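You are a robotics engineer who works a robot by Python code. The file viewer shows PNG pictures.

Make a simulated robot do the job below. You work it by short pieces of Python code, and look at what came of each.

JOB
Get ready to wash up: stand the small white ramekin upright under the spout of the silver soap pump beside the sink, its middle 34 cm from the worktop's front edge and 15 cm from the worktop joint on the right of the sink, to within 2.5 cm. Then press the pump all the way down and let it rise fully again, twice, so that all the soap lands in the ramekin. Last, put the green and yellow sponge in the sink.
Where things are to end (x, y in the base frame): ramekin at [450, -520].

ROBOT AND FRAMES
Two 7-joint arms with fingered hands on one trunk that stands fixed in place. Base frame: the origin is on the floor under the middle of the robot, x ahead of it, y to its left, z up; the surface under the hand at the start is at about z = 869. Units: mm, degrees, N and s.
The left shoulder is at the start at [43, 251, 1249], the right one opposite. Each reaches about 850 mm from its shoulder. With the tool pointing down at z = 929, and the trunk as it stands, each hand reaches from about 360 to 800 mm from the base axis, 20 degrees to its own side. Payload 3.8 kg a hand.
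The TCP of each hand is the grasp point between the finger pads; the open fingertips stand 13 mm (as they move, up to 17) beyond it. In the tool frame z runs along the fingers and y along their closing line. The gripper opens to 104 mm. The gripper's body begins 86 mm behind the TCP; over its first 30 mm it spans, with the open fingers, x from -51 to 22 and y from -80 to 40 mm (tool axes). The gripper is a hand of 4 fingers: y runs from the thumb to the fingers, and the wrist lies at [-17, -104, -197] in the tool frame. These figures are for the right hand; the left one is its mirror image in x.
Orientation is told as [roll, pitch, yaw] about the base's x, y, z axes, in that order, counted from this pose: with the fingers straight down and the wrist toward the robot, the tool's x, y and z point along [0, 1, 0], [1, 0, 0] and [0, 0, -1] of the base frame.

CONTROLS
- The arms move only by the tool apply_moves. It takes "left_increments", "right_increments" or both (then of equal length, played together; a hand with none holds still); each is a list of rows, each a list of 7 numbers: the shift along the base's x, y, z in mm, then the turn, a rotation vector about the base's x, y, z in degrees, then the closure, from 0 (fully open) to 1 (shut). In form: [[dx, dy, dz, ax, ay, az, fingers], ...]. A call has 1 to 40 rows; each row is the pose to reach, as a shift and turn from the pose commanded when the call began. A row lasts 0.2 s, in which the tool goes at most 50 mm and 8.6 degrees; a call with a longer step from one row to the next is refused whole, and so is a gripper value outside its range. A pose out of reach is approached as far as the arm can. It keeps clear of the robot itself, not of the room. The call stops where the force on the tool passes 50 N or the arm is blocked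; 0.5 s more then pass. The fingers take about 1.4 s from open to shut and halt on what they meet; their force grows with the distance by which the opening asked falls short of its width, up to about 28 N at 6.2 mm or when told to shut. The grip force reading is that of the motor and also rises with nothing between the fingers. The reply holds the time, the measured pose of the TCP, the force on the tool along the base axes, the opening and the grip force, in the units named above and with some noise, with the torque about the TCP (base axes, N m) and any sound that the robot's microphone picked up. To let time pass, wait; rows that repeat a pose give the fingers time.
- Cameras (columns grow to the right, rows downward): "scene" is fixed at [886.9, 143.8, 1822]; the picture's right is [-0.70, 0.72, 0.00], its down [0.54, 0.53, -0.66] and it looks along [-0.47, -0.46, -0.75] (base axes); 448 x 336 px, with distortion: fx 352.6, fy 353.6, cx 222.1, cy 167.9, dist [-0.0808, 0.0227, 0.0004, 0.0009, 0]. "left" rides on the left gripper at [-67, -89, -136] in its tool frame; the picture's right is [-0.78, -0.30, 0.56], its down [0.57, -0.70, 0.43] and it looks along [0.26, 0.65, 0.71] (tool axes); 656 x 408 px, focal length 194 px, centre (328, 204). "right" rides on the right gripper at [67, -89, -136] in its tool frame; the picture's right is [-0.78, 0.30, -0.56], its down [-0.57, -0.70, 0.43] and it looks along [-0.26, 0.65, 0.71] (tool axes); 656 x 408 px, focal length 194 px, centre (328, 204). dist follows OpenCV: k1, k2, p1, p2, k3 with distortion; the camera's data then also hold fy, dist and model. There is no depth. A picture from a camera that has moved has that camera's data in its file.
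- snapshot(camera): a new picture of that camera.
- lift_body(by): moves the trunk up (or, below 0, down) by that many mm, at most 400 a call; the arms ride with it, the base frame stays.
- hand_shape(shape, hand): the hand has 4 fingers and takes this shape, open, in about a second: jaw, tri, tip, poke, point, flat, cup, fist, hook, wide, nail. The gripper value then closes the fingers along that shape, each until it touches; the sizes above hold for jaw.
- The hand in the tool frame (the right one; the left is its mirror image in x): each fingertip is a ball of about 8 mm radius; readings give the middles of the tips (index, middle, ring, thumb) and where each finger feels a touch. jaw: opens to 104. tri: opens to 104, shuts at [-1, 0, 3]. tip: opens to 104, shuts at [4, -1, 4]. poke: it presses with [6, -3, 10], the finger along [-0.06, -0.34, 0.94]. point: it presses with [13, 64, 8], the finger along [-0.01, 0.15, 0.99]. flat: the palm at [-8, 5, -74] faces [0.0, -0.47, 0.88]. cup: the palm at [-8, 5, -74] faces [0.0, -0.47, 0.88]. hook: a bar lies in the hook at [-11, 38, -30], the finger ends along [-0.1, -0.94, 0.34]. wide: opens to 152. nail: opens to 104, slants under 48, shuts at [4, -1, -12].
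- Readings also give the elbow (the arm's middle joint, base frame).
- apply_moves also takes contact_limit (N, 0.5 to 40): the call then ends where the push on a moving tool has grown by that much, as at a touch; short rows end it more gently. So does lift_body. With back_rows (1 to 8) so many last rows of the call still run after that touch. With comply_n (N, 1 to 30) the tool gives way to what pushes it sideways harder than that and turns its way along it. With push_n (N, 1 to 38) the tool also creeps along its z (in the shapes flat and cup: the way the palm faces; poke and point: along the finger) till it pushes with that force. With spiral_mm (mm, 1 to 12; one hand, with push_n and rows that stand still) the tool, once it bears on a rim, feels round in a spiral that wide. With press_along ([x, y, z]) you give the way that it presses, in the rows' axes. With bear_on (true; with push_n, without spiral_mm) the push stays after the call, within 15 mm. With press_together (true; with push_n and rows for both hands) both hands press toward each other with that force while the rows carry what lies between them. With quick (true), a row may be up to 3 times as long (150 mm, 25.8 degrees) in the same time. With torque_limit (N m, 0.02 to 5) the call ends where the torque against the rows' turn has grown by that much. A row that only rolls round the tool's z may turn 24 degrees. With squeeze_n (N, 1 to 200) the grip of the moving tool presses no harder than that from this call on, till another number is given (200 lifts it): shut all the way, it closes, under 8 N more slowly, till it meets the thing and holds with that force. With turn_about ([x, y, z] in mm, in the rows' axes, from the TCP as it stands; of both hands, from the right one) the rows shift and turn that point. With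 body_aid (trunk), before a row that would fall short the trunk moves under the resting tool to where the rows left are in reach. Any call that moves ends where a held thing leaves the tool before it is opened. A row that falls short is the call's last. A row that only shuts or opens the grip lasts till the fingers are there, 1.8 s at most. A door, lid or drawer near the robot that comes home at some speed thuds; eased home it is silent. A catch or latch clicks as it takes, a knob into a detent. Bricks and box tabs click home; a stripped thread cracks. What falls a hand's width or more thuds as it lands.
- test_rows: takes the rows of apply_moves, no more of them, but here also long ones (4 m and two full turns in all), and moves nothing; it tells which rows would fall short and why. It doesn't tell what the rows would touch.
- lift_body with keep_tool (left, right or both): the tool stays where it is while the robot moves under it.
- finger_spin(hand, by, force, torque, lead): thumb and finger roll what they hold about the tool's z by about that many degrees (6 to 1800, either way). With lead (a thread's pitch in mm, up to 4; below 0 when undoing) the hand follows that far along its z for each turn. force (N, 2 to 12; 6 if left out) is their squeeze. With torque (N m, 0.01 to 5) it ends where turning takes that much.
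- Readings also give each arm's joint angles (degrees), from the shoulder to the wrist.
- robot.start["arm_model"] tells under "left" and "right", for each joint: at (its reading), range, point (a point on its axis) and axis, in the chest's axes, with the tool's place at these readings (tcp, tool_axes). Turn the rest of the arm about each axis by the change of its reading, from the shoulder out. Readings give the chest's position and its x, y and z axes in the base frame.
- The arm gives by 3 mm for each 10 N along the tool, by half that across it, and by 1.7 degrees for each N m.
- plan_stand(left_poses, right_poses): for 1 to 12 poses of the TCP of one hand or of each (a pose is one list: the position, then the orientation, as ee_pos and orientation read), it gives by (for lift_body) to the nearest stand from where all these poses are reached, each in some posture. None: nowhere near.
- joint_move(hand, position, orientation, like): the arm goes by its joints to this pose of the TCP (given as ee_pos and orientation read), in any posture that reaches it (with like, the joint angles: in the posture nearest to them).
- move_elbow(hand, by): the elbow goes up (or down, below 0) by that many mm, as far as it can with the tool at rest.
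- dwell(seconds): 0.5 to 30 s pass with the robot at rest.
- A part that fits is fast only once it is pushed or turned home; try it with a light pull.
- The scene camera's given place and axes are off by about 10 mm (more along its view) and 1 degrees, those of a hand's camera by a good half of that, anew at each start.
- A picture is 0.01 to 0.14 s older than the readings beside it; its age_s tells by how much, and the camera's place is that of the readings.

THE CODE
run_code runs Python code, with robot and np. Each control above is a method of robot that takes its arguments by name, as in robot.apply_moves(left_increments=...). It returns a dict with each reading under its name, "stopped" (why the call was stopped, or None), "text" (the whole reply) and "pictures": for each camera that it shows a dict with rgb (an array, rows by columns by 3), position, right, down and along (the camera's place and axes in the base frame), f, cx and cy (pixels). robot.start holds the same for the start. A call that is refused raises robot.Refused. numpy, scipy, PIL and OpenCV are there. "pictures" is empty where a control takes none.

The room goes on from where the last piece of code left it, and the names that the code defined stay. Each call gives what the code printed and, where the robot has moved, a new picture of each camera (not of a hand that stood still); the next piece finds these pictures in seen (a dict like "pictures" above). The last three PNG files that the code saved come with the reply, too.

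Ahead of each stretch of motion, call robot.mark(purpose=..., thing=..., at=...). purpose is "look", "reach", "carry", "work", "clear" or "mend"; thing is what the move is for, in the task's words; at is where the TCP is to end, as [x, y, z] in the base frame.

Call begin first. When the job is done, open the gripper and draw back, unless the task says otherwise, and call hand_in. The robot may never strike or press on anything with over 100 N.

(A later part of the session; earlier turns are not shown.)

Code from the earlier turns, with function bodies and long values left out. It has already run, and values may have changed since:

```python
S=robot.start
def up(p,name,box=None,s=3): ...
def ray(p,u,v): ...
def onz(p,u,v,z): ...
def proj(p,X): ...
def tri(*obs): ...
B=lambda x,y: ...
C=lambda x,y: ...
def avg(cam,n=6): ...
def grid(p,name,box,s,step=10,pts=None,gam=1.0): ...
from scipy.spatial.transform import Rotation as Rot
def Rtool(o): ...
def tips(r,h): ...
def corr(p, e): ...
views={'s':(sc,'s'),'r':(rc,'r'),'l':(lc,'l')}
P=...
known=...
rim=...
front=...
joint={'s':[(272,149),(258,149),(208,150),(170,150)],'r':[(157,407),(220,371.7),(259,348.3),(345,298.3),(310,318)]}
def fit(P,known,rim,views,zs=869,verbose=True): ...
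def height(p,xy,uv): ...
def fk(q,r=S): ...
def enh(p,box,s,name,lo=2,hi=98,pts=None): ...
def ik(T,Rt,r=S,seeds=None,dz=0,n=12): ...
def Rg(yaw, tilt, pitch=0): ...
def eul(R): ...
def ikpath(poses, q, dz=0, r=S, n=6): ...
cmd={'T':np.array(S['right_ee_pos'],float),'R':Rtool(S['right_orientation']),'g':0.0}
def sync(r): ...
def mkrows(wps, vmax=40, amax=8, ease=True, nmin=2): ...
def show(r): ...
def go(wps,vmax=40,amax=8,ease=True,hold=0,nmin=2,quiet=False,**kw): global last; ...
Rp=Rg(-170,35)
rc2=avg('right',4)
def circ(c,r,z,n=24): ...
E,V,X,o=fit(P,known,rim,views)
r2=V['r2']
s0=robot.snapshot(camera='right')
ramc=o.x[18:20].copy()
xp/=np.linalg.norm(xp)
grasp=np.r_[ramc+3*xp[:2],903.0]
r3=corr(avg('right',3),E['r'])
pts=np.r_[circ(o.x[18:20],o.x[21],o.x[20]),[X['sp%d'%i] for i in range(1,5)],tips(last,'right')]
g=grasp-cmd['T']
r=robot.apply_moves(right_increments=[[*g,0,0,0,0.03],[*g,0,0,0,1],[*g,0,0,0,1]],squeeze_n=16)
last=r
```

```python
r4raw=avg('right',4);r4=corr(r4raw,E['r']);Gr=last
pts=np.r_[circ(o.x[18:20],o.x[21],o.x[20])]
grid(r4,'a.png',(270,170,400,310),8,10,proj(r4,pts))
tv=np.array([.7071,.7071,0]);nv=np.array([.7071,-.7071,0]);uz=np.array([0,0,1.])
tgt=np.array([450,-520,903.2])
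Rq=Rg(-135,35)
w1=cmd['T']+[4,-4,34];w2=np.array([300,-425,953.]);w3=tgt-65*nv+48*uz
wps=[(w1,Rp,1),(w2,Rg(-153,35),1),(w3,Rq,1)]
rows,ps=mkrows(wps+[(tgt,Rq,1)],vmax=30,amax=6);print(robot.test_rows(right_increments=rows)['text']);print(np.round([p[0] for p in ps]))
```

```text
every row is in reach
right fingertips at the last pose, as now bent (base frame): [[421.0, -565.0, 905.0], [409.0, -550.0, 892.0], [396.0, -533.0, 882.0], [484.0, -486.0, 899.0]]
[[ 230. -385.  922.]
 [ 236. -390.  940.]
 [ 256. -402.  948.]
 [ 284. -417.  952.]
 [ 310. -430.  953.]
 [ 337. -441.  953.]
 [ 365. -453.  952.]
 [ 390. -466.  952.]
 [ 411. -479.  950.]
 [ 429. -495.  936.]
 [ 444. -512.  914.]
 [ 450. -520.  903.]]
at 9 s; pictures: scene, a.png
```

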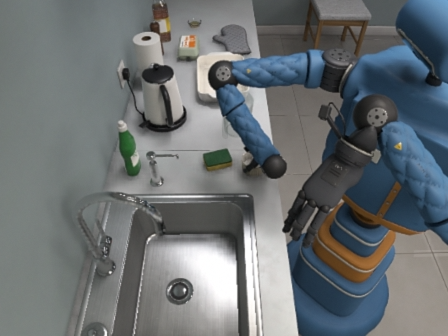

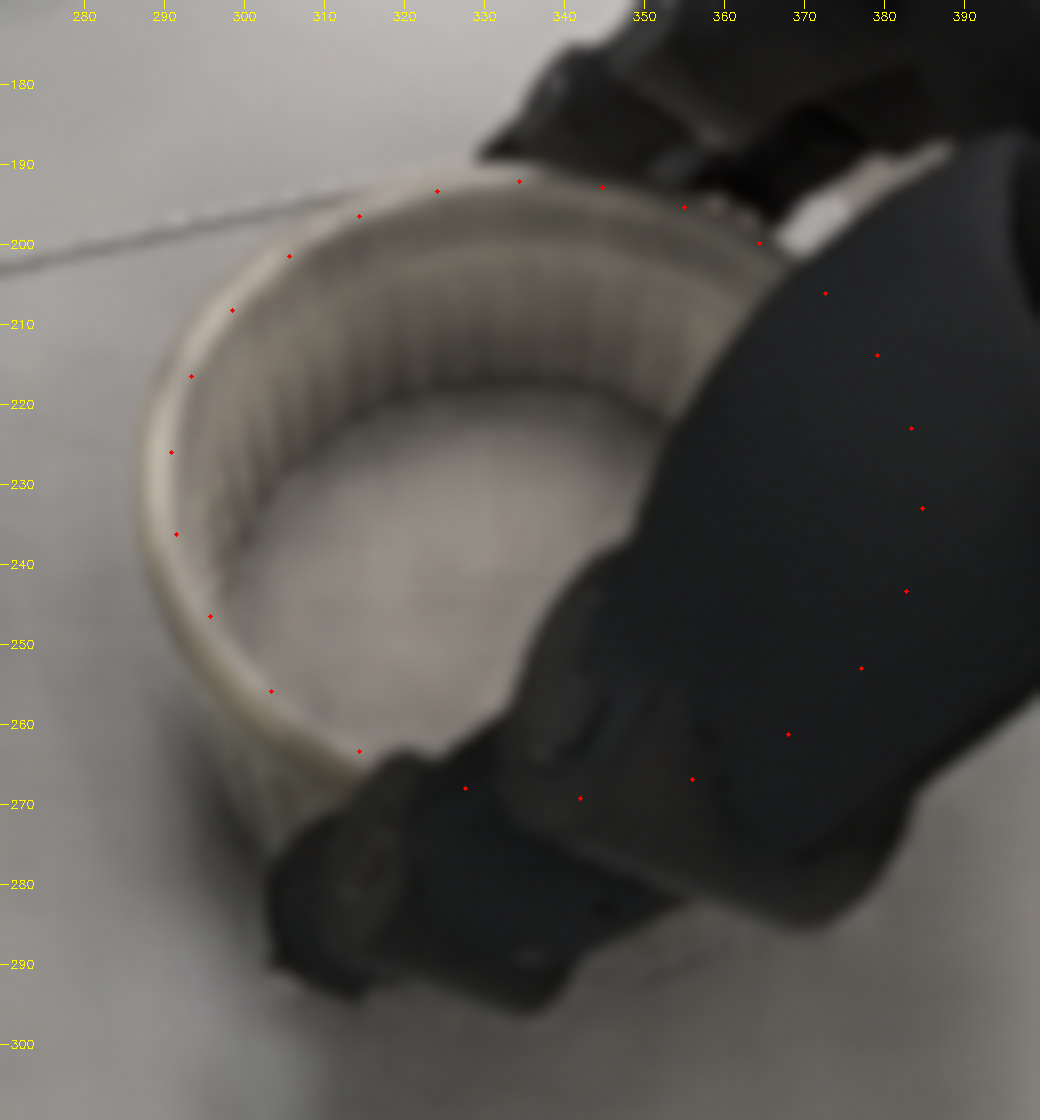

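```python
robot.mark(purpose='carry',thing='small white ramekin',at=[452,-522,903])
r=go(wps,vmax=30,amax=6)
```

```text
stopped: None
time: 11.2
right_ee_pos: [404.2, -472.3, 947.4]
right_orientation: [35.0, 0.0, -134.9]
right_wrist_force: [0.0, 0.6, -1.8]
right_wrist_torque: [0.01, 0.0, 0.01]
right_gripper_width: 82.6
right_grip_force: 16.2
right_shape: jaw
right_fingertips: [[11.4, 51.3, 3.9], [-10.3, 49.9, 4.8], [-34.6, 45.5, 1.0], [0.0, -46.9, 2.9]]
right_touch: [[11.5, 45.8, -6.5], [-11.0, 44.9, 4.0], -, [0.5, -40.8, 0.3]]
right_joint angles: [105.2, 54.7, -136.4, 115.3, -116.7, 100.9, 32.0]
right_elbow: [244.7, -500.1, 1279.4]
right joints allow a turn about the tool's z of: [180.0, -60.0]
trunk travel left (down, up): [-407.0, 349.0]
chest position: [26.1, -1.9, 1259.3]
at 11 s; pictures: scene, right
```

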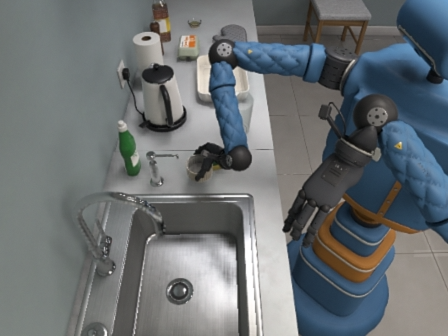

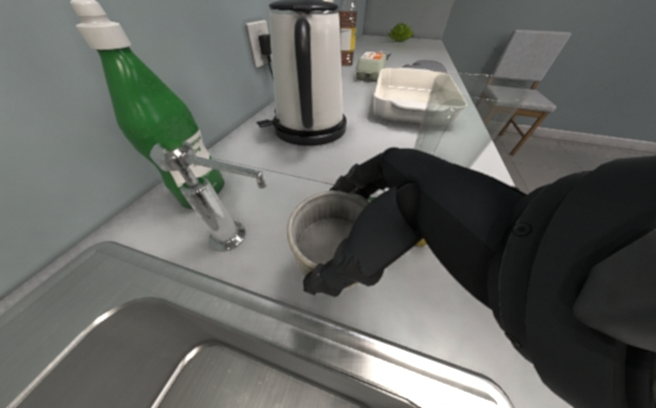

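```python
rc5=avg('right',5);r5=corr(rc5,E['r']);L5=last
pts=[X['pbase'],X['phead'],X['spout']]
grid(r5,'a.png',(140,130,290,265),8,10,proj(r5,pts))
cen=np.array(last['right_ee_pos'])-3*nv-1*tv
grid(r5,'b.png',(270,170,400,310),7,10,proj(r5,circ(cen,41.7,cen[2]+11.5)))
print(proj(r5,pts))
```

```text
[[227.24863038 233.64151853]
 [171.6341377  150.10612234]
 [260.36030991 182.57862078]]
at 11 s; pictures: a.png, b.png
```

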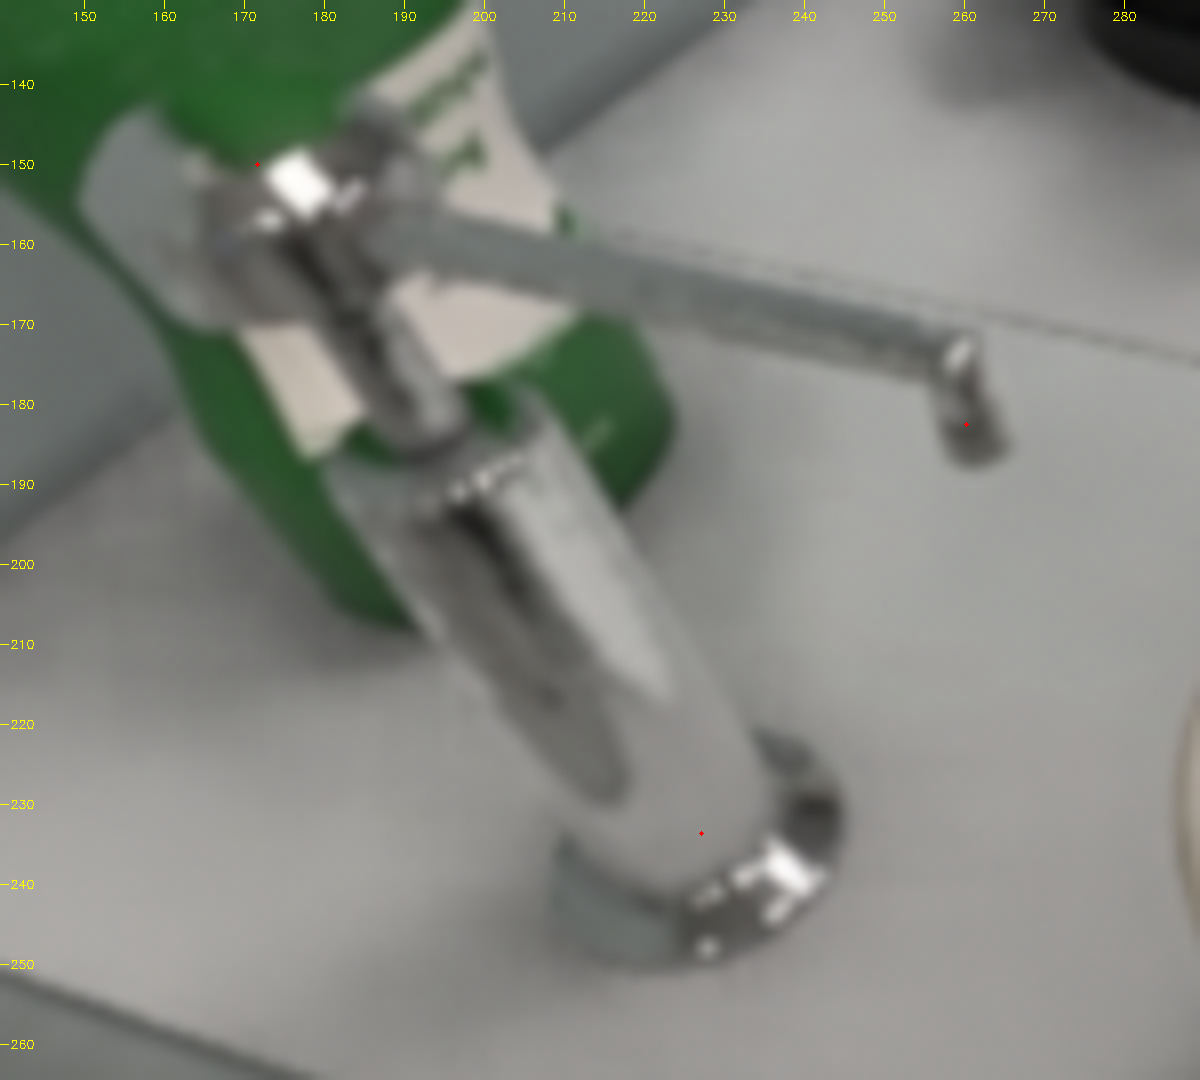

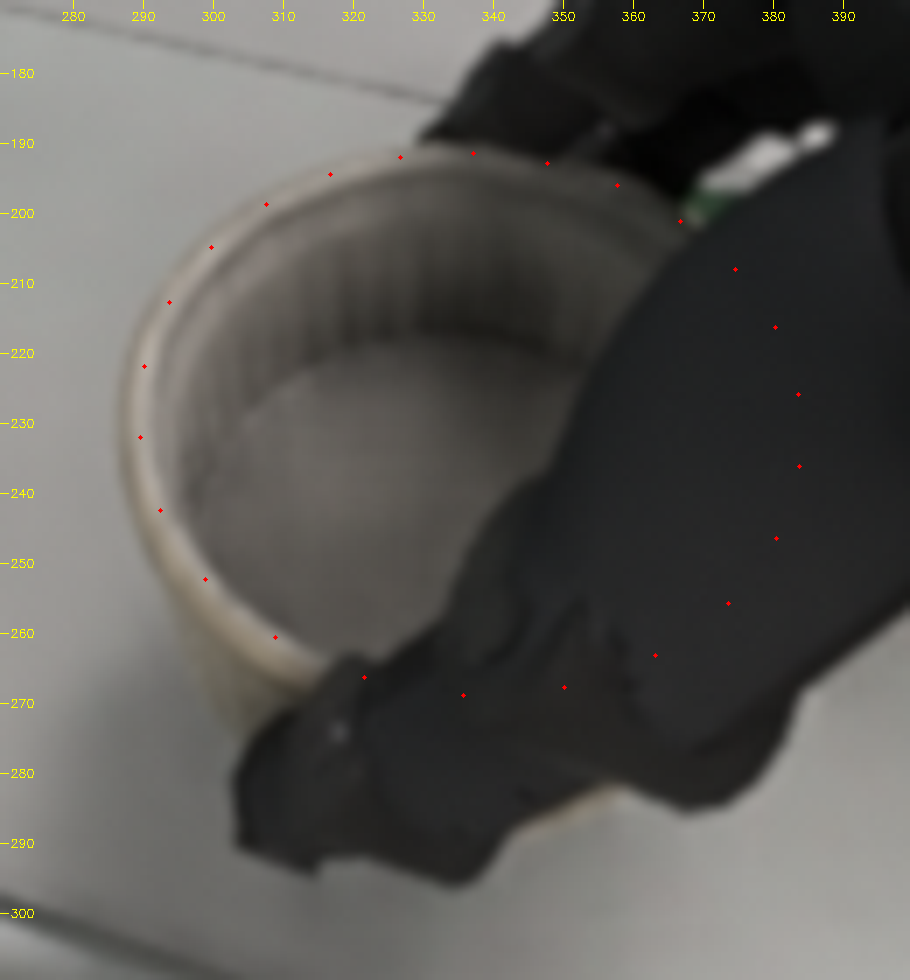

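```python
sync(last)
tgt=np.array([450,-519.5,903.2])+2.5*nv
r=go([(tgt-25*nv+24*uz,Rq,1),(tgt+8*uz,Rq,1)],vmax=18)
if not r['stopped']:
    sync(r);d=tgt-cmd['T'];print(d)
    r=go([(tgt-4*uz,Rq,1)],vmax=2.5,ease=False,contact_limit=3)
```

```text
stopped: None
time: 12.9
right_ee_pos: [449.8, -522.2, 914.1]
right_orientation: [35.0, 0.0, -135.0]
right_wrist_force: [0.9, -0.4, -2.5]
right_wrist_torque: [0.0, -0.04, -0.01]
right_gripper_width: 82.6
right_grip_force: 16.0
right_shape: jaw
right_fingertips: [[11.4, 51.3, 3.9], [-10.3, 49.9, 4.8], [-34.6, 45.5, 1.0], [0.0, -46.9, 2.9]]
right_touch: [[10.4, 45.5, -6.9], [-10.3, 44.9, 4.5], -, [0.1, -40.5, -1.0]]
right_joint angles: [95.8, 55.6, -129.4, 99.3, -122.8, 94.9, 20.5]
right_elbow: [241.6, -502.2, 1253.1]
right joints allow a turn about the tool's z of: [170.0, -60.0]
trunk travel left (down, up): [-411.0, 345.0]
chest position: [26.2, -2.1, 1259.4]
[  1.96775   0.93225 -10.9    ]
stopped: stopped in row 7 (right hand): the force on the tool changed by as much as was asked; the commanded pose now lies on the row's line, as far along as the tool got
time: 14.7
right_ee_pos: [452.6, -521.0, 904.2]
right_orientation: [35.0, -0.1, -135.0]
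right_wrist_force: [-0.1, 0.4, 0.8]
right_wrist_torque: [-0.01, 0.07, 0.0]
right_gripper_width: 83.3
right_grip_force: 15.6
right_shape: jaw
right_fingertips: [[12.3, 52.5, 4.6], [-10.3, 49.9, 4.8], [-34.6, 45.5, 1.0], [1.6, -47.0, 3.2]]
right_touch: [[11.2, 45.9, -6.5], [-11.2, 45.0, 3.7], -, [0.8, -41.0, -0.2]]
right_joint angles: [92.3, 55.5, -126.1, 97.9, -124.3, 95.4, 20.0]
right_elbow: [245.3, -503.2, 1235.4]
right joints allow a turn about the tool's z of: [160.0, -60.0]
trunk travel left (down, up): [-409.0, 347.0]
chest position: [26.6, -2.2, 1258.2]
stopped in row 7 (right hand): the force on the tool changed by as much as was asked; the commanded pose now lies on the row's line, as far along as the tool got
at 15 s; pictures: scene, right
```

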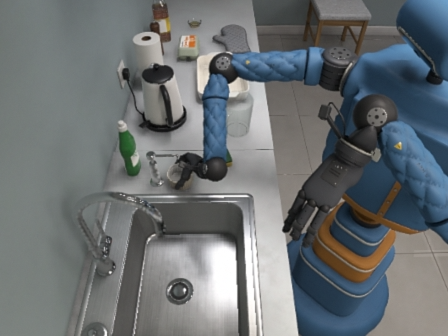

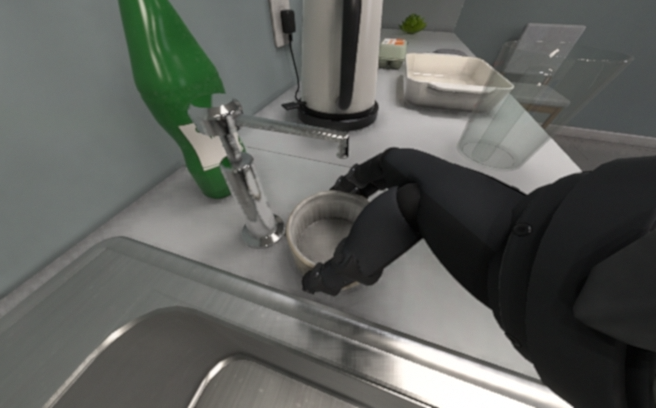

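```python
rc6=avg('right',5);r6=corr(rc6,E['r']);L6=last
pts=[X['pbase'],X['phead'],X['spout']]
grid(r6,'a.png',(175,80,365,260),6,10,proj(r6,pts));print(proj(r6,pts))
```

```text
[[264.45482814 228.44493207]
 [217.49968294 109.46788202]
 [344.13375296 152.37357606]]
at 15 s; pictures: a.png
```

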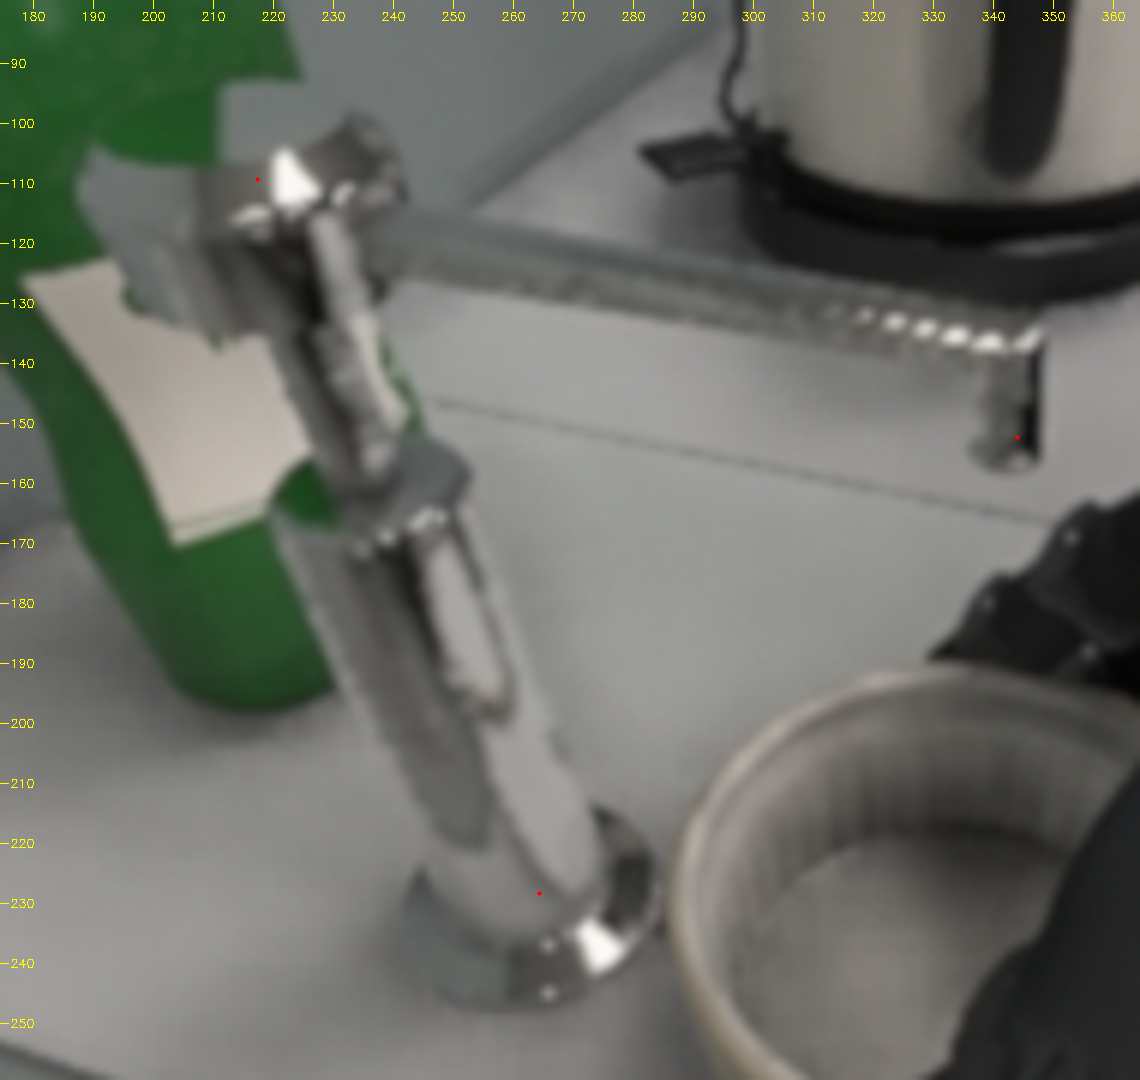

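```python
views['r5']=(rc5,'r');views['r6']=(rc6,'r')
P['spout']={'s':(177.3,158),'r':(281,274.5),'r5':(261.3,185),'r6':(342,155)}
P['phead']={'s':(150,153.8),'r':(311.5,264),'r5':(168,146.5),'r6':(211.5,101.5)}
P['pbase']={'s':(156.5,180.5),'r':(291.5,272.3),'r5':(226.5,234.5),'r6':(263,229.5)}
P['ptop']={'s':(152.5,162),'r5':(193,182.5),'r6':(235.5,159.5)}
joint['r5']=[(217,159),(262,169),(289,174.5)];joint['r6']=[(247,146.5),(300,157),(348,167)]
E,V,X,o=fit(P,known,rim,views)
r5,r6=V['r5'],V['r6'];h=X['phead']
pts=np.r_[circ(h,16,h[2]),circ(h,16,h[2]-16),circ(h,13,X['ptop'][2]),circ(h,21,869.5),[X['spout']]]
grid(r6,'a.png',(175,80,365,260),6,10,proj(r6,pts));grid(r5,'b.png',(140,130,290,265),7,10,proj(r5,pts))
```

```text
cost 23.26278827434479 203 2.093671233549653
s [-13.41  -4.97   0.43  -0.22  -0.44  -0.26]
r [ 0.05  8.37 -9.25 -0.06 -0.38 -0.12]
l [ 1.79 -3.83 -5.94  0.35 -0.01  0.16]
ram,r,ang,dfront,djoint,z [ 226.6 -379.8  913.7   41.8   45.2   -0.3   -2.1  868.7]
sp1 [ 325.5 -537.7  898.8]
sp2 [ 242.5 -495.   898.9]
sp3 [ 274.1 -436.6  898.5]
sp4 [ 355.8 -481.4  898.6]
drain [ 677.1 -287.3  699.5]
pbase [ 510.  -577.5  872.2]
phead [ 509.7 -577.6 1007.9]
spout [ 449.5 -518.2  986.8]
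plug [ 943.8 -287.   892.5]
lever [ 770.9 -473.2 1022.6]
tapend [ 684.7 -292.9 1070.3]
cFR [ 313.9 -303.9  870.5]
cFL [692.2  75.8 870.2]
ptop [ 509.3 -578.5  965.3]
at 15 s; pictures: a.png, b.png
```

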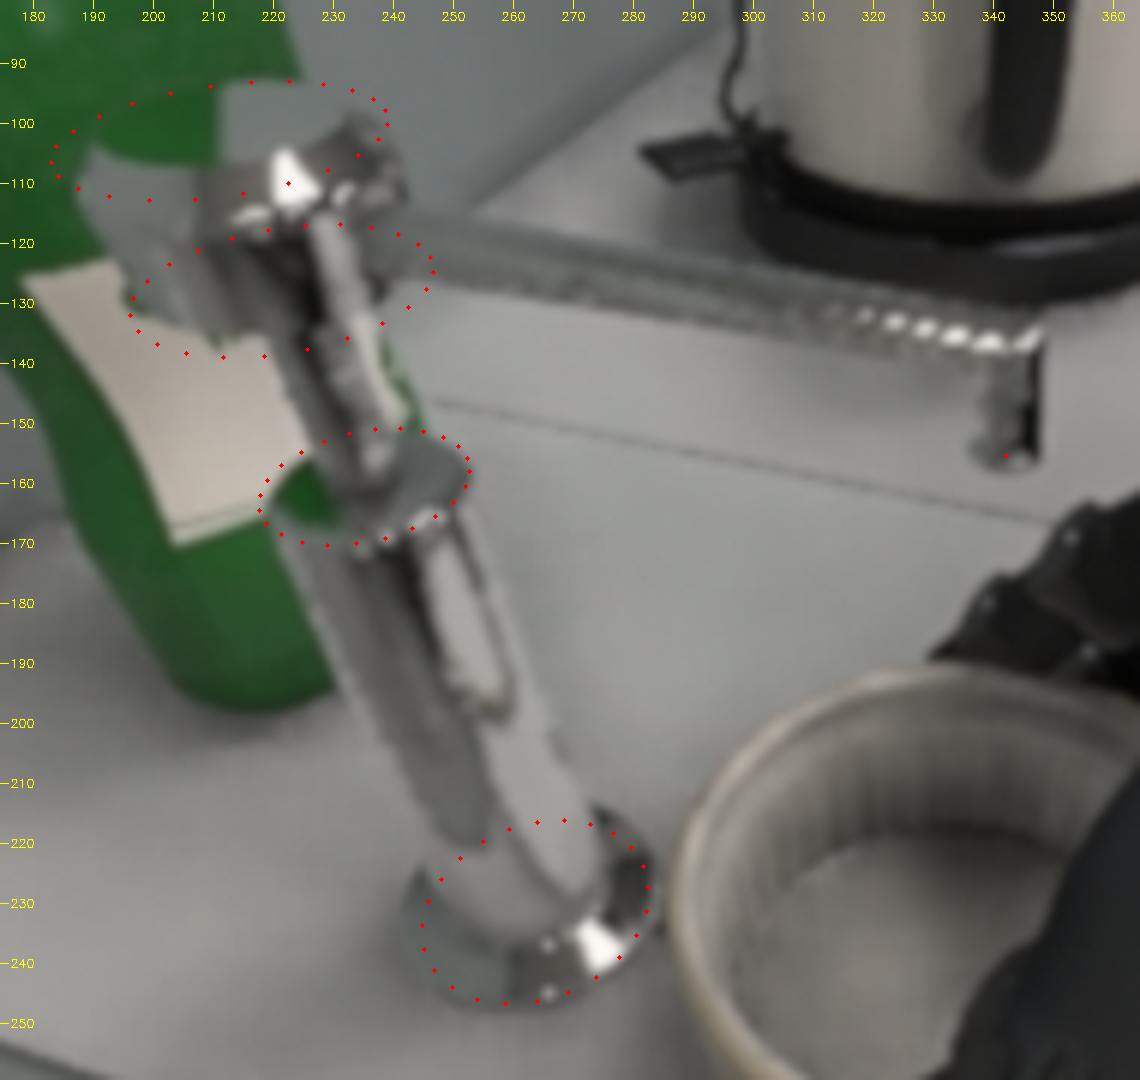

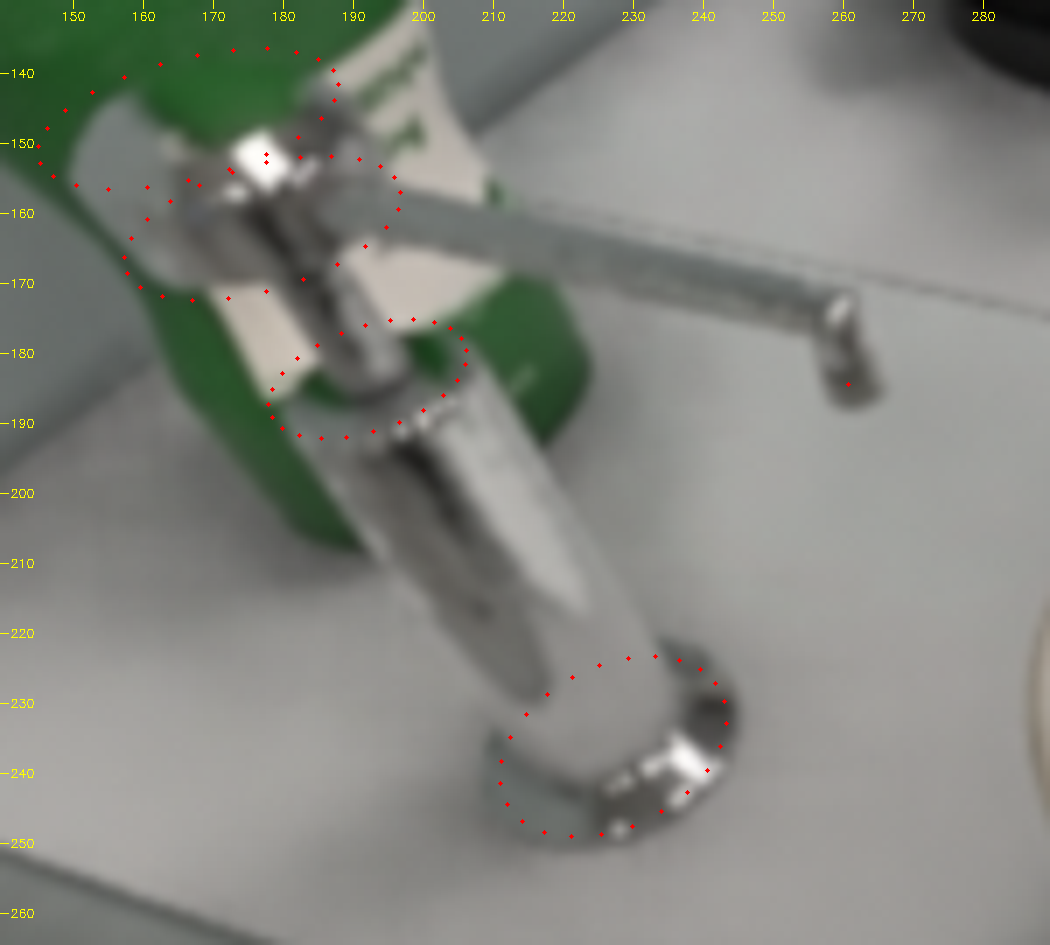

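```python
f=np.array([-0.06,-0.34,0.94]);f/=np.linalg.norm(f)
ax=np.cross(f,[0,0,1]);Ral=Rot.from_rotvec(ax/np.linalg.norm(ax)*np.arccos(f[2])).as_matrix()
Rk=Rg(-112,0)@Ral;print((Rk@f).round(2),eul(Rk))
head=np.array([509.6,-578,1008.]);pk=np.array([6,-3,10.])
Tp=head-Rk@pk
sync(last);cmd['g']=0
T0=cmd['T'].copy()
via=np.array([440,-505,1075.])
wps=[(T0-60*Rq[:,2],Rq,0),(T0-125*Rq[:,2],Rq,0),(via,Rk,0)]
rows,ps=mkrows(wps+[(Tp+25*uz,Rk,0),(Tp-30*uz,Rk,0)],vmax=35);print(robot.test_rows(right_increments=rows)['text'])
rows,ps=mkrows(wps,vmax=35)
for T,R,g in ps:
    tp=T+np.array(S['right_fingertips'])@R.T
    bar=np.linspace([449.5,-518.2,997],[510,-578,1000],20)
    print(T.round(),np.linalg.norm(tp[:,None]-bar,axis=2).min().round(),((np.array([448,-517,995])-T)@R).round())
```

```text
[ 0.  0. -1.] [   3.65222278  -19.84793699 -112.63919922]
every row is in reach
right fingertips at the last pose, as now bent (base frame): [[495.0, -626.0, 1001.0], [475.0, -616.0, 999.0], [455.0, -603.0, 1000.0], [521.0, -536.0, 968.0]]
[ 445. -514.  919.] 94.0 [ 47.   1. -60.]
[ 432. -500.  947.] 76.0 [ 47.   0. -26.]
[ 416. -484.  975.] 71.0 [49.  0. 10.]
[ 402. -471. 1003.] 81.0 [49.  0. 43.]
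[ 402. -470. 1021.] 85.0 [43.  2. 56.]
[ 403. -472. 1039.] 90.0 [38.  1. 67.]
[ 408. -476. 1054.] 96.0 [33. -1. 75.]
[ 416. -483. 1066.] 99.0 [26. -6. 80.]
[ 431. -497. 1073.] 92.0 [ 15. -15.  80.]
[ 440. -505. 1075.] 87.0 [  7. -20.  79.]
at 15 s; pictures: scene
```

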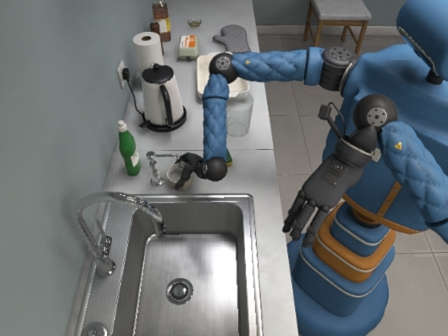

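```python
robot.mark(purpose='clear',thing='small white ramekin',at=via.tolist())
r=robot.apply_moves(right_increments=[[0,0,0,0,0,0,0]]);print(r['stopped'],r['right_gripper_width'],r['right_touch'] if 'right_touch' in r else None)
if r['right_gripper_width']>100:
    sync(r);r=go(wps,vmax=35)
    if not r['stopped']:
        robot.mark(purpose='reach',thing='silver soap pump',at=(Tp+12*uz).tolist())
        r=robot.hand_shape(shape='poke',hand='right');last=r;show(r)
```

```text
None 96.8 None
at 16 s; pictures: scene, right
```

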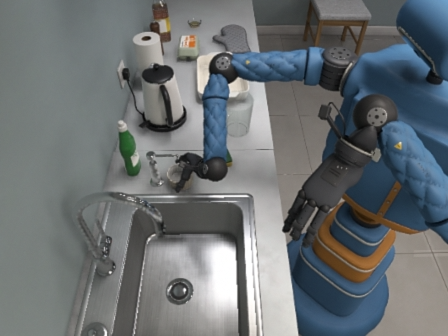

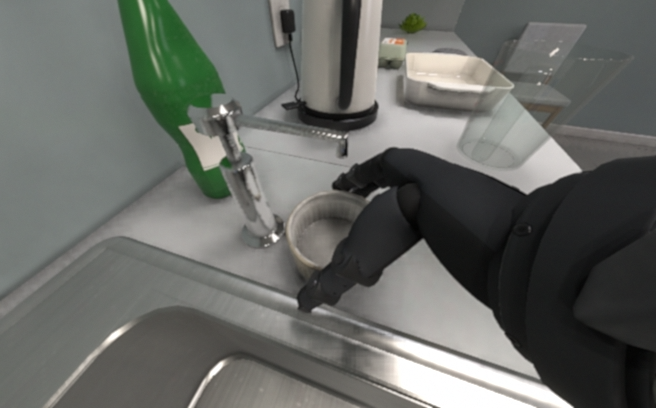

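```python
sync(r);r=go(wps,vmax=35)
if not r['stopped']:
    robot.mark(purpose='reach',thing='silver soap pump',at=(Tp+12*uz).tolist())
    r=robot.hand_shape(shape='poke',hand='right');last=r;show(r)
```

```text
stopped: None
time: 20.5
right_ee_pos: [439.5, -508.6, 1073.9]
right_orientation: [3.5, -19.7, -112.8]
right_wrist_force: [0.4, -0.3, 0.3]
right_wrist_torque: [0.02, 0.02, -0.04]
right_gripper_width: 94.0
right_grip_force: 0.2
right_shape: jaw
right_fingertips: [[12.3, 59.0, 3.0], [-10.6, 59.4, 3.5], [-35.2, 60.0, 1.5], [0.5, -60.4, 0.2]]
right_joint angles: [122.0, 52.2, -135.6, 100.7, -105.4, 114.9, -28.2]
right_elbow: [239.1, -492.0, 1336.4]
right joints allow a turn about the tool's z of: [220.0, -120.0]
trunk travel left (down, up): [-409.0, 347.0]
chest position: [26.7, -2.2, 1257.7]
stopped: None
time: 22.1
right_ee_pos: [439.6, -508.3, 1073.8]
right_orientation: [3.6, -19.7, -112.8]
right_wrist_force: [0.4, 0.3, 0.4]
right_wrist_torque: [-0.02, 0.0, 0.02]
right_gripper_width: 0.0
right_grip_force: 0.1
right_shape: poke
right_fingertips: [[7.0, 0.8, 2.8], [-10.1, -2.8, -43.7], [-30.5, -7.4, -50.7], [15.0, 0.1, -34.3]]
right_joint angles: [122.0, 52.2, -135.6, 100.8, -105.5, 114.9, -28.0]
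right_elbow: [239.1, -492.0, 1336.4]
trunk travel left (down, up): [-409.0, 347.0]
chest position: [26.8, -2.1, 1257.7]
at 22 s; pictures: scene, right
```

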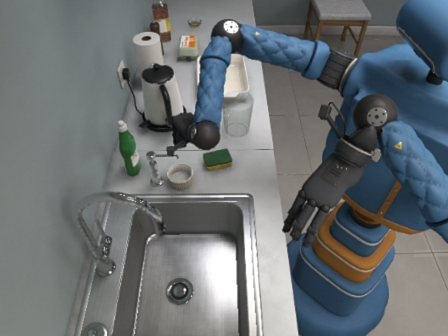

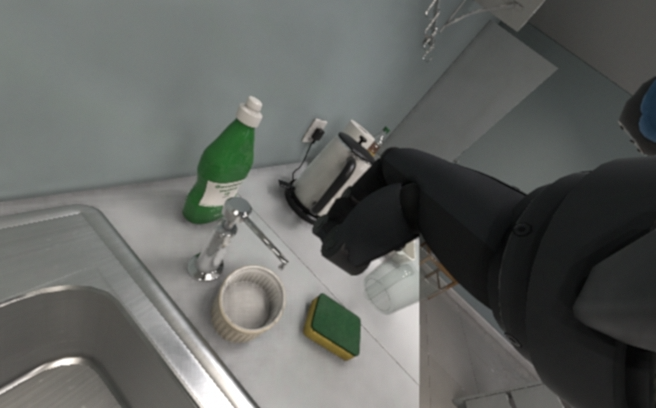

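```python
rc7=avg('right',5);r7=corr(rc7,E['r']);sc7=corr(avg('scene',5),E['s']);h=X['phead']
pts=np.r_[circ(h,15,h[2],12),circ(h,22,869.5,12),[X['spout']],circ((450,-520),41.8,914),[[449.5,-518.2,875]],[X['sp%d'%i] for i in range(1,5)]]
grid(r7,'a.png',(175,185,375,370),6,10,proj(r7,pts));grid(sc7,'b.png',(130,130,240,200),10,10,proj(sc7,pts))
```

```text
at 22 s; pictures: a.png, b.png
```

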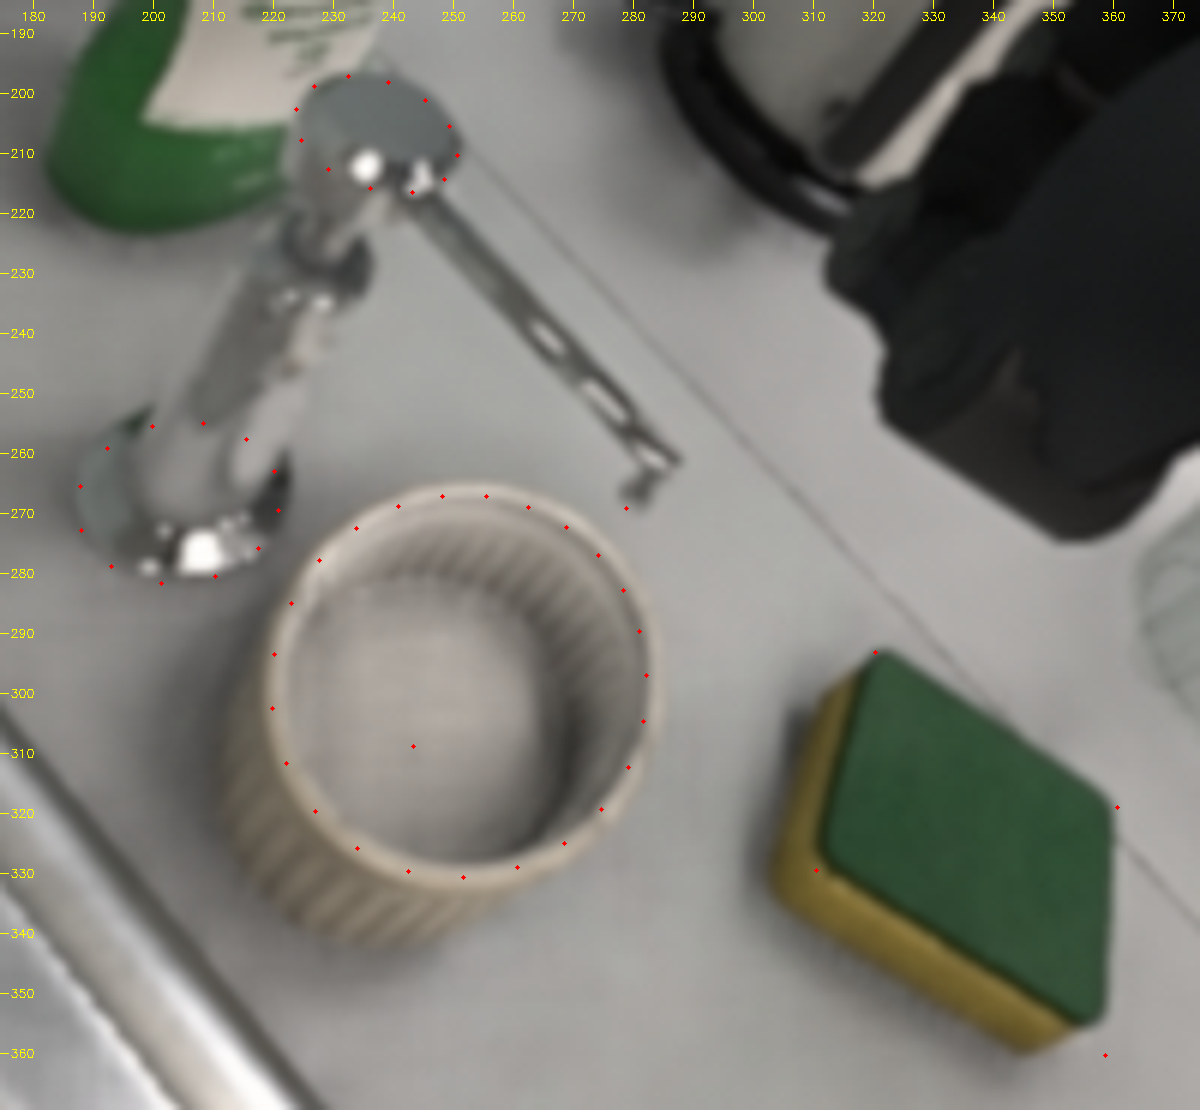

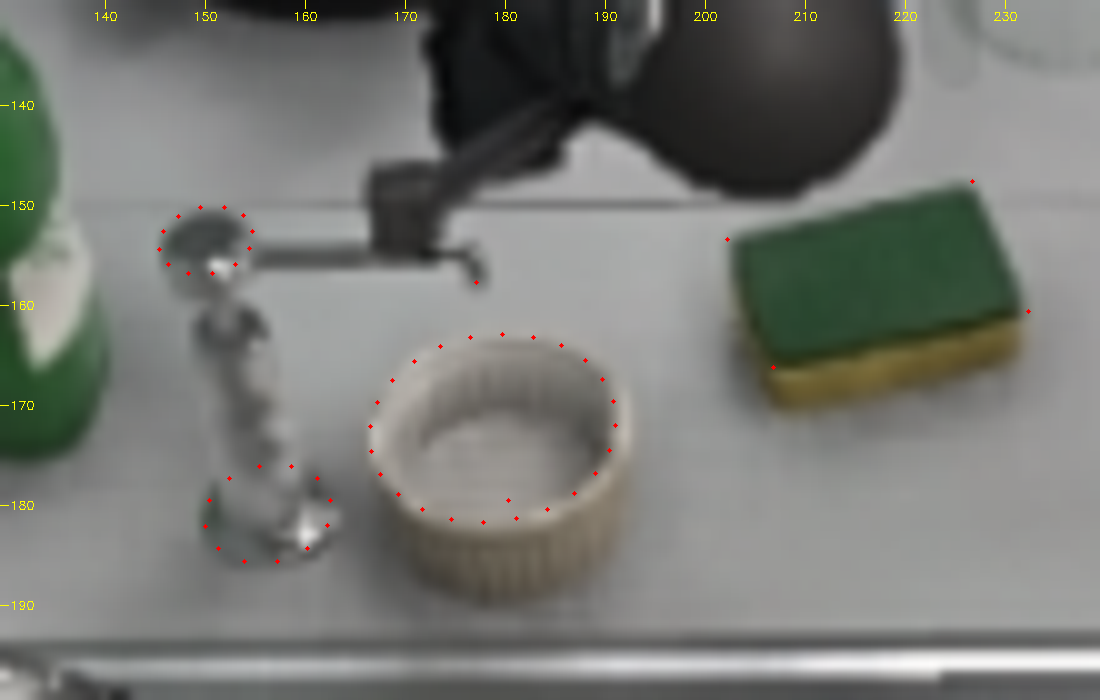

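```python
tipc=np.array([7.0,0.8,2.8]);head=np.array([509.7,-578,1008.])
Tp=head+8*uz-Rk@tipc;print(Tp)
sync(last);cmd['g']=0
r=go([(Tp+[-18,18,32],Rk,0),(Tp+9*uz,Rk,0)],vmax=28)
print(tips(r,'right').round(1))
r8=corr(avg('right',3),E['r']);grid(r8,'a.png',(240,170,400,330),6,10,proj(r8,np.r_[circ(head,15,1008,12),tips(r,'right')[:1]]))
```

```text
[ 503.68444241 -573.81192461 1017.93728969]
stopped: None
time: 23.6
right_ee_pos: [503.4, -571.8, 1028.5]
right_orientation: [3.6, -20.4, -112.6]
right_wrist_force: [0.8, -0.6, 0.3]
right_wrist_torque: [0.05, 0.01, -0.01]
right_gripper_width: 0.0
right_grip_force: 0.0
right_shape: poke
right_fingertips: [[7.7, 0.0, 4.0], [-10.7, -2.0, -45.5], [-29.6, -7.3, -54.1], [7.5, -3.3, -39.5]]
right_joint angles: [108.5, 47.1, -133.0, 75.8, -112.6, 103.0, -41.1]
right_elbow: [275.6, -472.2, 1304.0]
right joints allow a turn about the tool's z of: [60.0, -120.0]
trunk travel left (down, up): [-409.0, 347.0]
chest position: [24.8, -1.1, 1262.1]
[[ 510.3 -576.  1025.2]
 [ 497.6 -550.5 1069.7]
 [ 482.6 -536.  1074.8]
 [ 514.6 -558.  1064.7]]
at 24 s; pictures: scene, right, a.png
```

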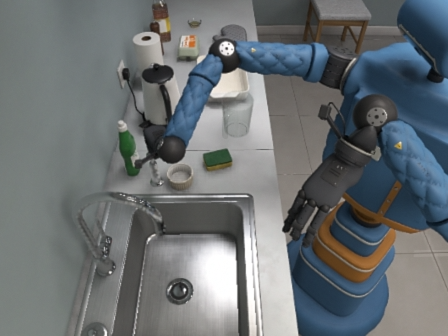

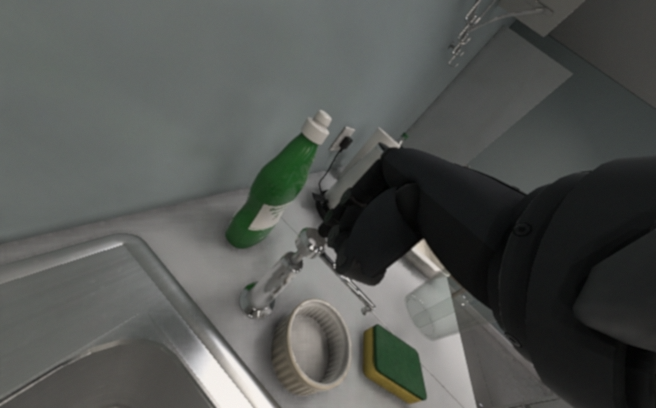

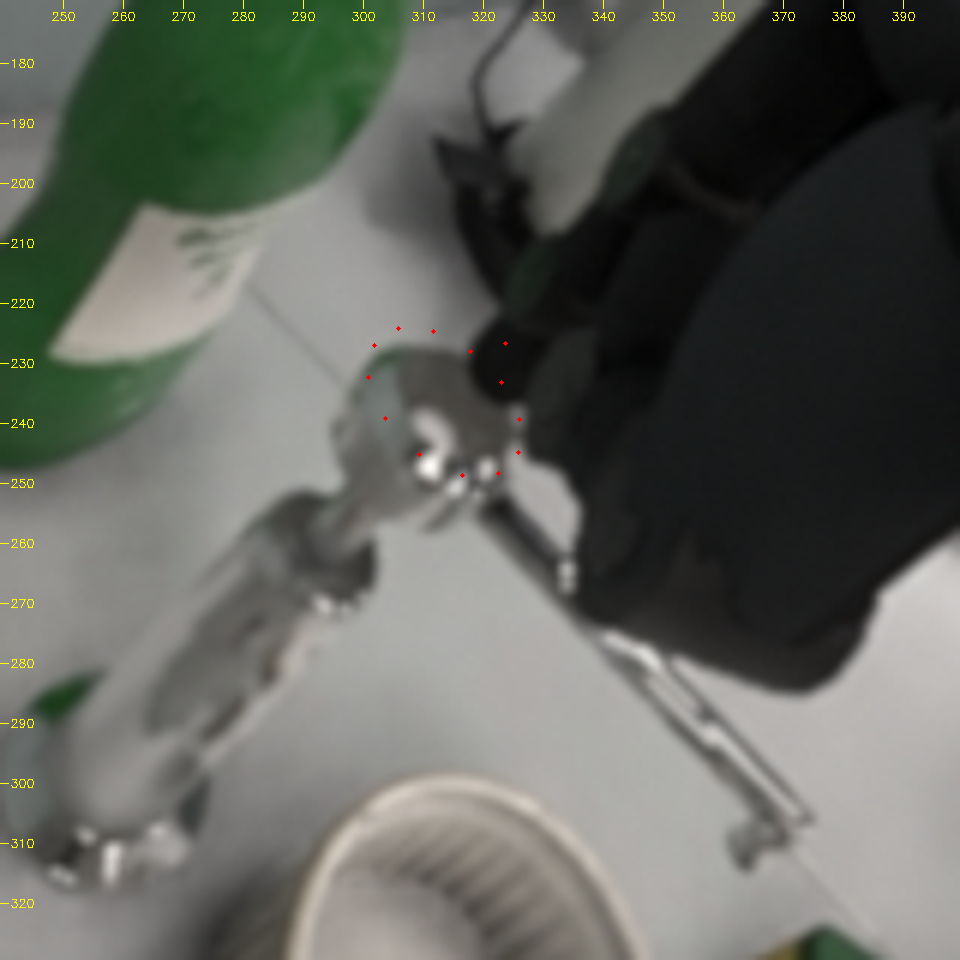

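```python
robot.mark(purpose='work',thing='silver soap pump',at=(Tp-24*uz).tolist())
sync(last);cmd['R']=Rk;top=cmd['T']+[-0.3,-1.0,0]
r=go([(top-23*uz,Rk,0)],vmax=4,ease=False,contact_limit=25)
print(tips(r,'right').round(1)[0])
```

```text
stopped: None
time: 25.4
right_ee_pos: [503.5, -572.3, 1009.6]
right_orientation: [4.0, -20.7, -112.7]
right_wrist_force: [0.7, -0.1, 8.7]
right_wrist_torque: [-0.09, -0.03, 0.03]
right_gripper_width: 0.0
right_grip_force: 0.1
right_shape: poke
right_fingertips: [[7.7, 0.0, 4.0], [-10.7, -2.0, -45.5], [-29.6, -7.3, -54.1], [7.5, -3.3, -39.5]]
right_touch: [[4.7, 3.3, 10.7], -, -, -]
right_joint angles: [105.8, 46.5, -132.9, 74.6, -113.1, 101.3, -39.6]
right_elbow: [274.9, -470.6, 1293.0]
right joints allow a turn about the tool's z of: [60.0, -120.0]
trunk travel left (down, up): [-413.0, 343.0]
chest position: [24.5, -0.2, 1263.1]
[ 510.4 -576.5 1006.4]
at 25 s; pictures: scene, right
```

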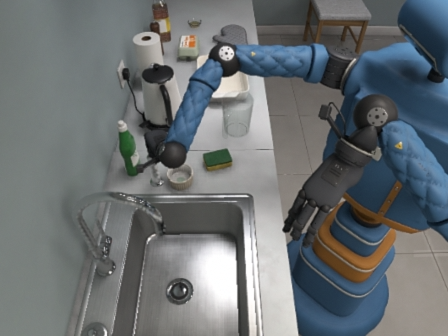

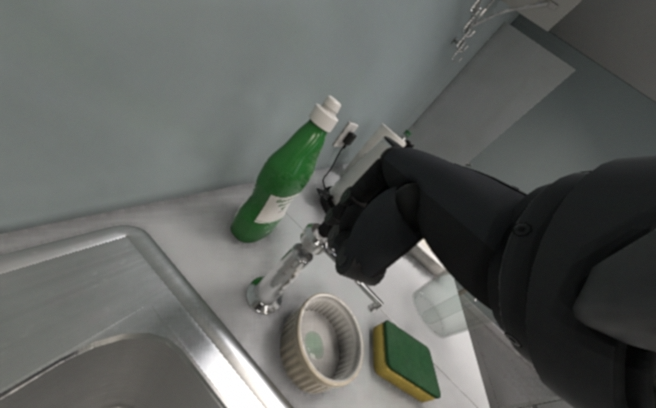

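```python
r=go([(cmd['T']-24*uz,Rk,0)],vmax=3,ease=False,contact_limit=14)
print(tips(r,'right').round(1)[0])
r9=corr(avg('right',3),E['r']);zt=tips(r,'right')[0,2]-8
grid(r9,'a.png',(240,190,420,400),5,10,proj(r9,np.r_[circ(head,15,zt,12),circ(head,13,965,12)]))
```

```text
stopped: stopped in row 6 (right hand): the force on the tool changed by as much as was asked; the commanded pose now lies on the row's line, as far along as the tool got
time: 27.3
right_ee_pos: [506.3, -573.1, 1008.2]
right_orientation: [4.6, -20.8, -113.2]
right_wrist_force: [-0.5, -0.7, 9.4]
right_wrist_torque: [-0.08, 0.0, 0.04]
right_gripper_width: 0.0
right_grip_force: 0.0
right_shape: poke
right_fingertips: [[7.7, 0.0, 4.0], [-10.7, -2.0, -45.5], [-29.6, -7.3, -54.1], [6.6, -3.7, -39.8]]
right_touch: [[5.8, 1.3, 9.9], -, -, -]
right_joint angles: [105.3, 46.0, -132.6, 73.7, -113.1, 101.3, -39.2]
right_elbow: [281.2, -465.6, 1290.8]
right joints allow a turn about the tool's z of: [50.0, -120.0]
trunk travel left (down, up): [-413.0, 343.0]
chest position: [24.1, 0.0, 1262.9]
stopped in row 6 (right hand): the force on the tool changed by as much as was asked; the commanded pose now lies on the row's line, as far along as the tool got
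[ 513.2 -577.3 1005.1]
at 27 s; pictures: scene, a.png
```

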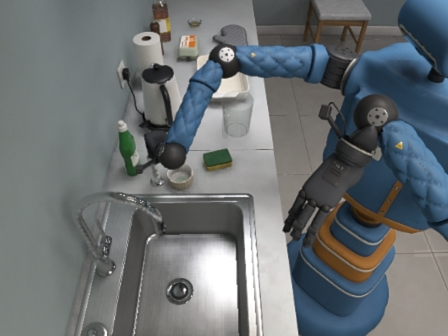

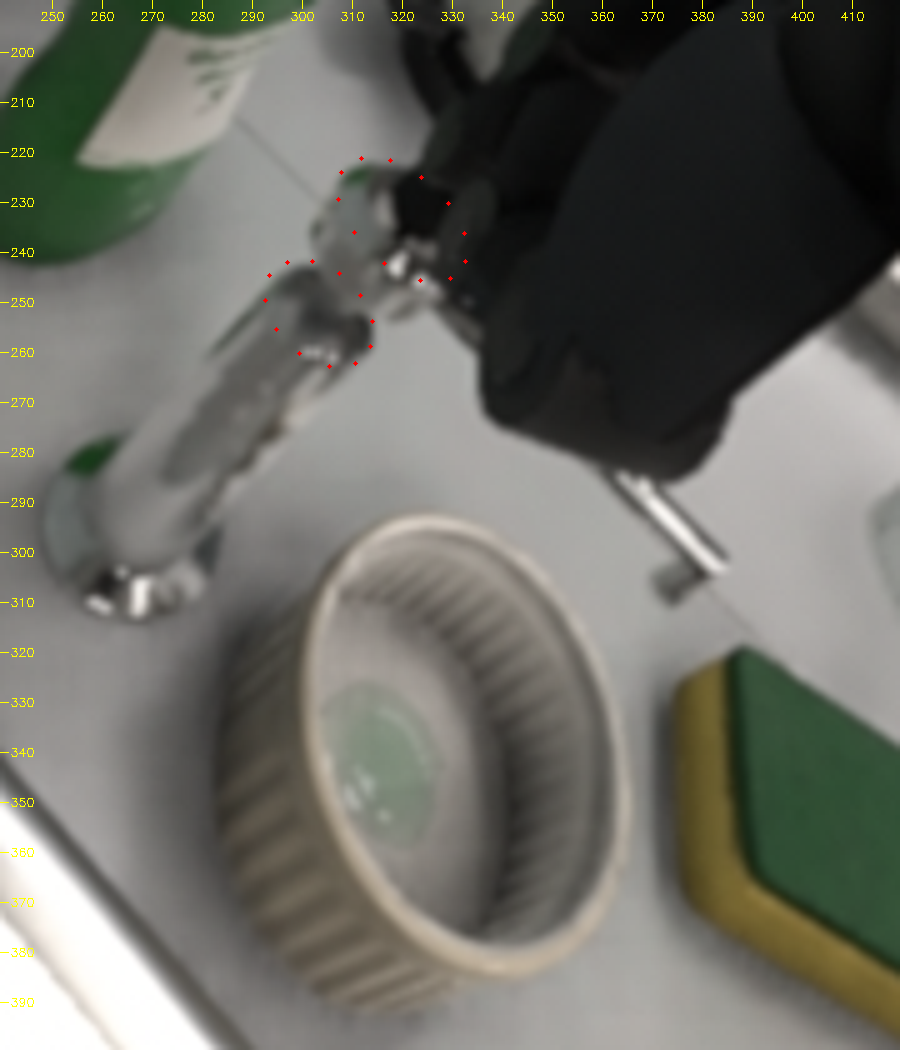

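```python
r25=seen.get('right');print(seen.keys())
sync(last)
r=go([(np.r_[top[:2],1025.0]-[0,0,3.5],Rk,0)],vmax=6,hold=2)
print(tips(r,'right').round(1)[0])
r10=corr(avg('right',4),E['r'])
pts=np.r_[circ(head,15,1008,12),circ(head,13,965,12),[X['spout']]]
grid(r10,'a.png',(240,190,420,400),5,10,proj(r10,pts));grid(r8,'b.png',(240,190,420,400),5,10,proj(r8,pts))
```

```text
dict_keys(['scene', 'right', 'left'])
stopped: None
time: 28.9
right_ee_pos: [502.3, -571.6, 1017.0]
right_orientation: [2.8, -19.1, -112.0]
right_wrist_force: [0.4, -0.3, 1.9]
right_mean force: [1.18, -0.09, 2.52]
right_wrist_torque: [-0.04, -0.03, 0.0]
right_gripper_width: 0.0
right_grip_force: 0.1
right_shape: poke
right_fingertips: [[7.7, 0.0, 4.0], [-10.7, -2.0, -45.5], [-29.6, -7.3, -54.1], [6.6, -3.7, -39.8]]
right_touch: [[7.5, -1.2, 9.8], -, -, -]
right_joint angles: [107.2, 47.6, -132.3, 75.3, -112.4, 101.7, -41.6]
right_elbow: [273.4, -472.6, 1299.3]
right joints allow a turn about the tool's z of: [60.0, -120.0]
trunk travel left (down, up): [-413.0, 343.0]
chest position: [24.7, -1.1, 1262.6]
[ 509.2 -575.7 1013.6]
at 29 s; pictures: scene, right, a.png, b.png
```

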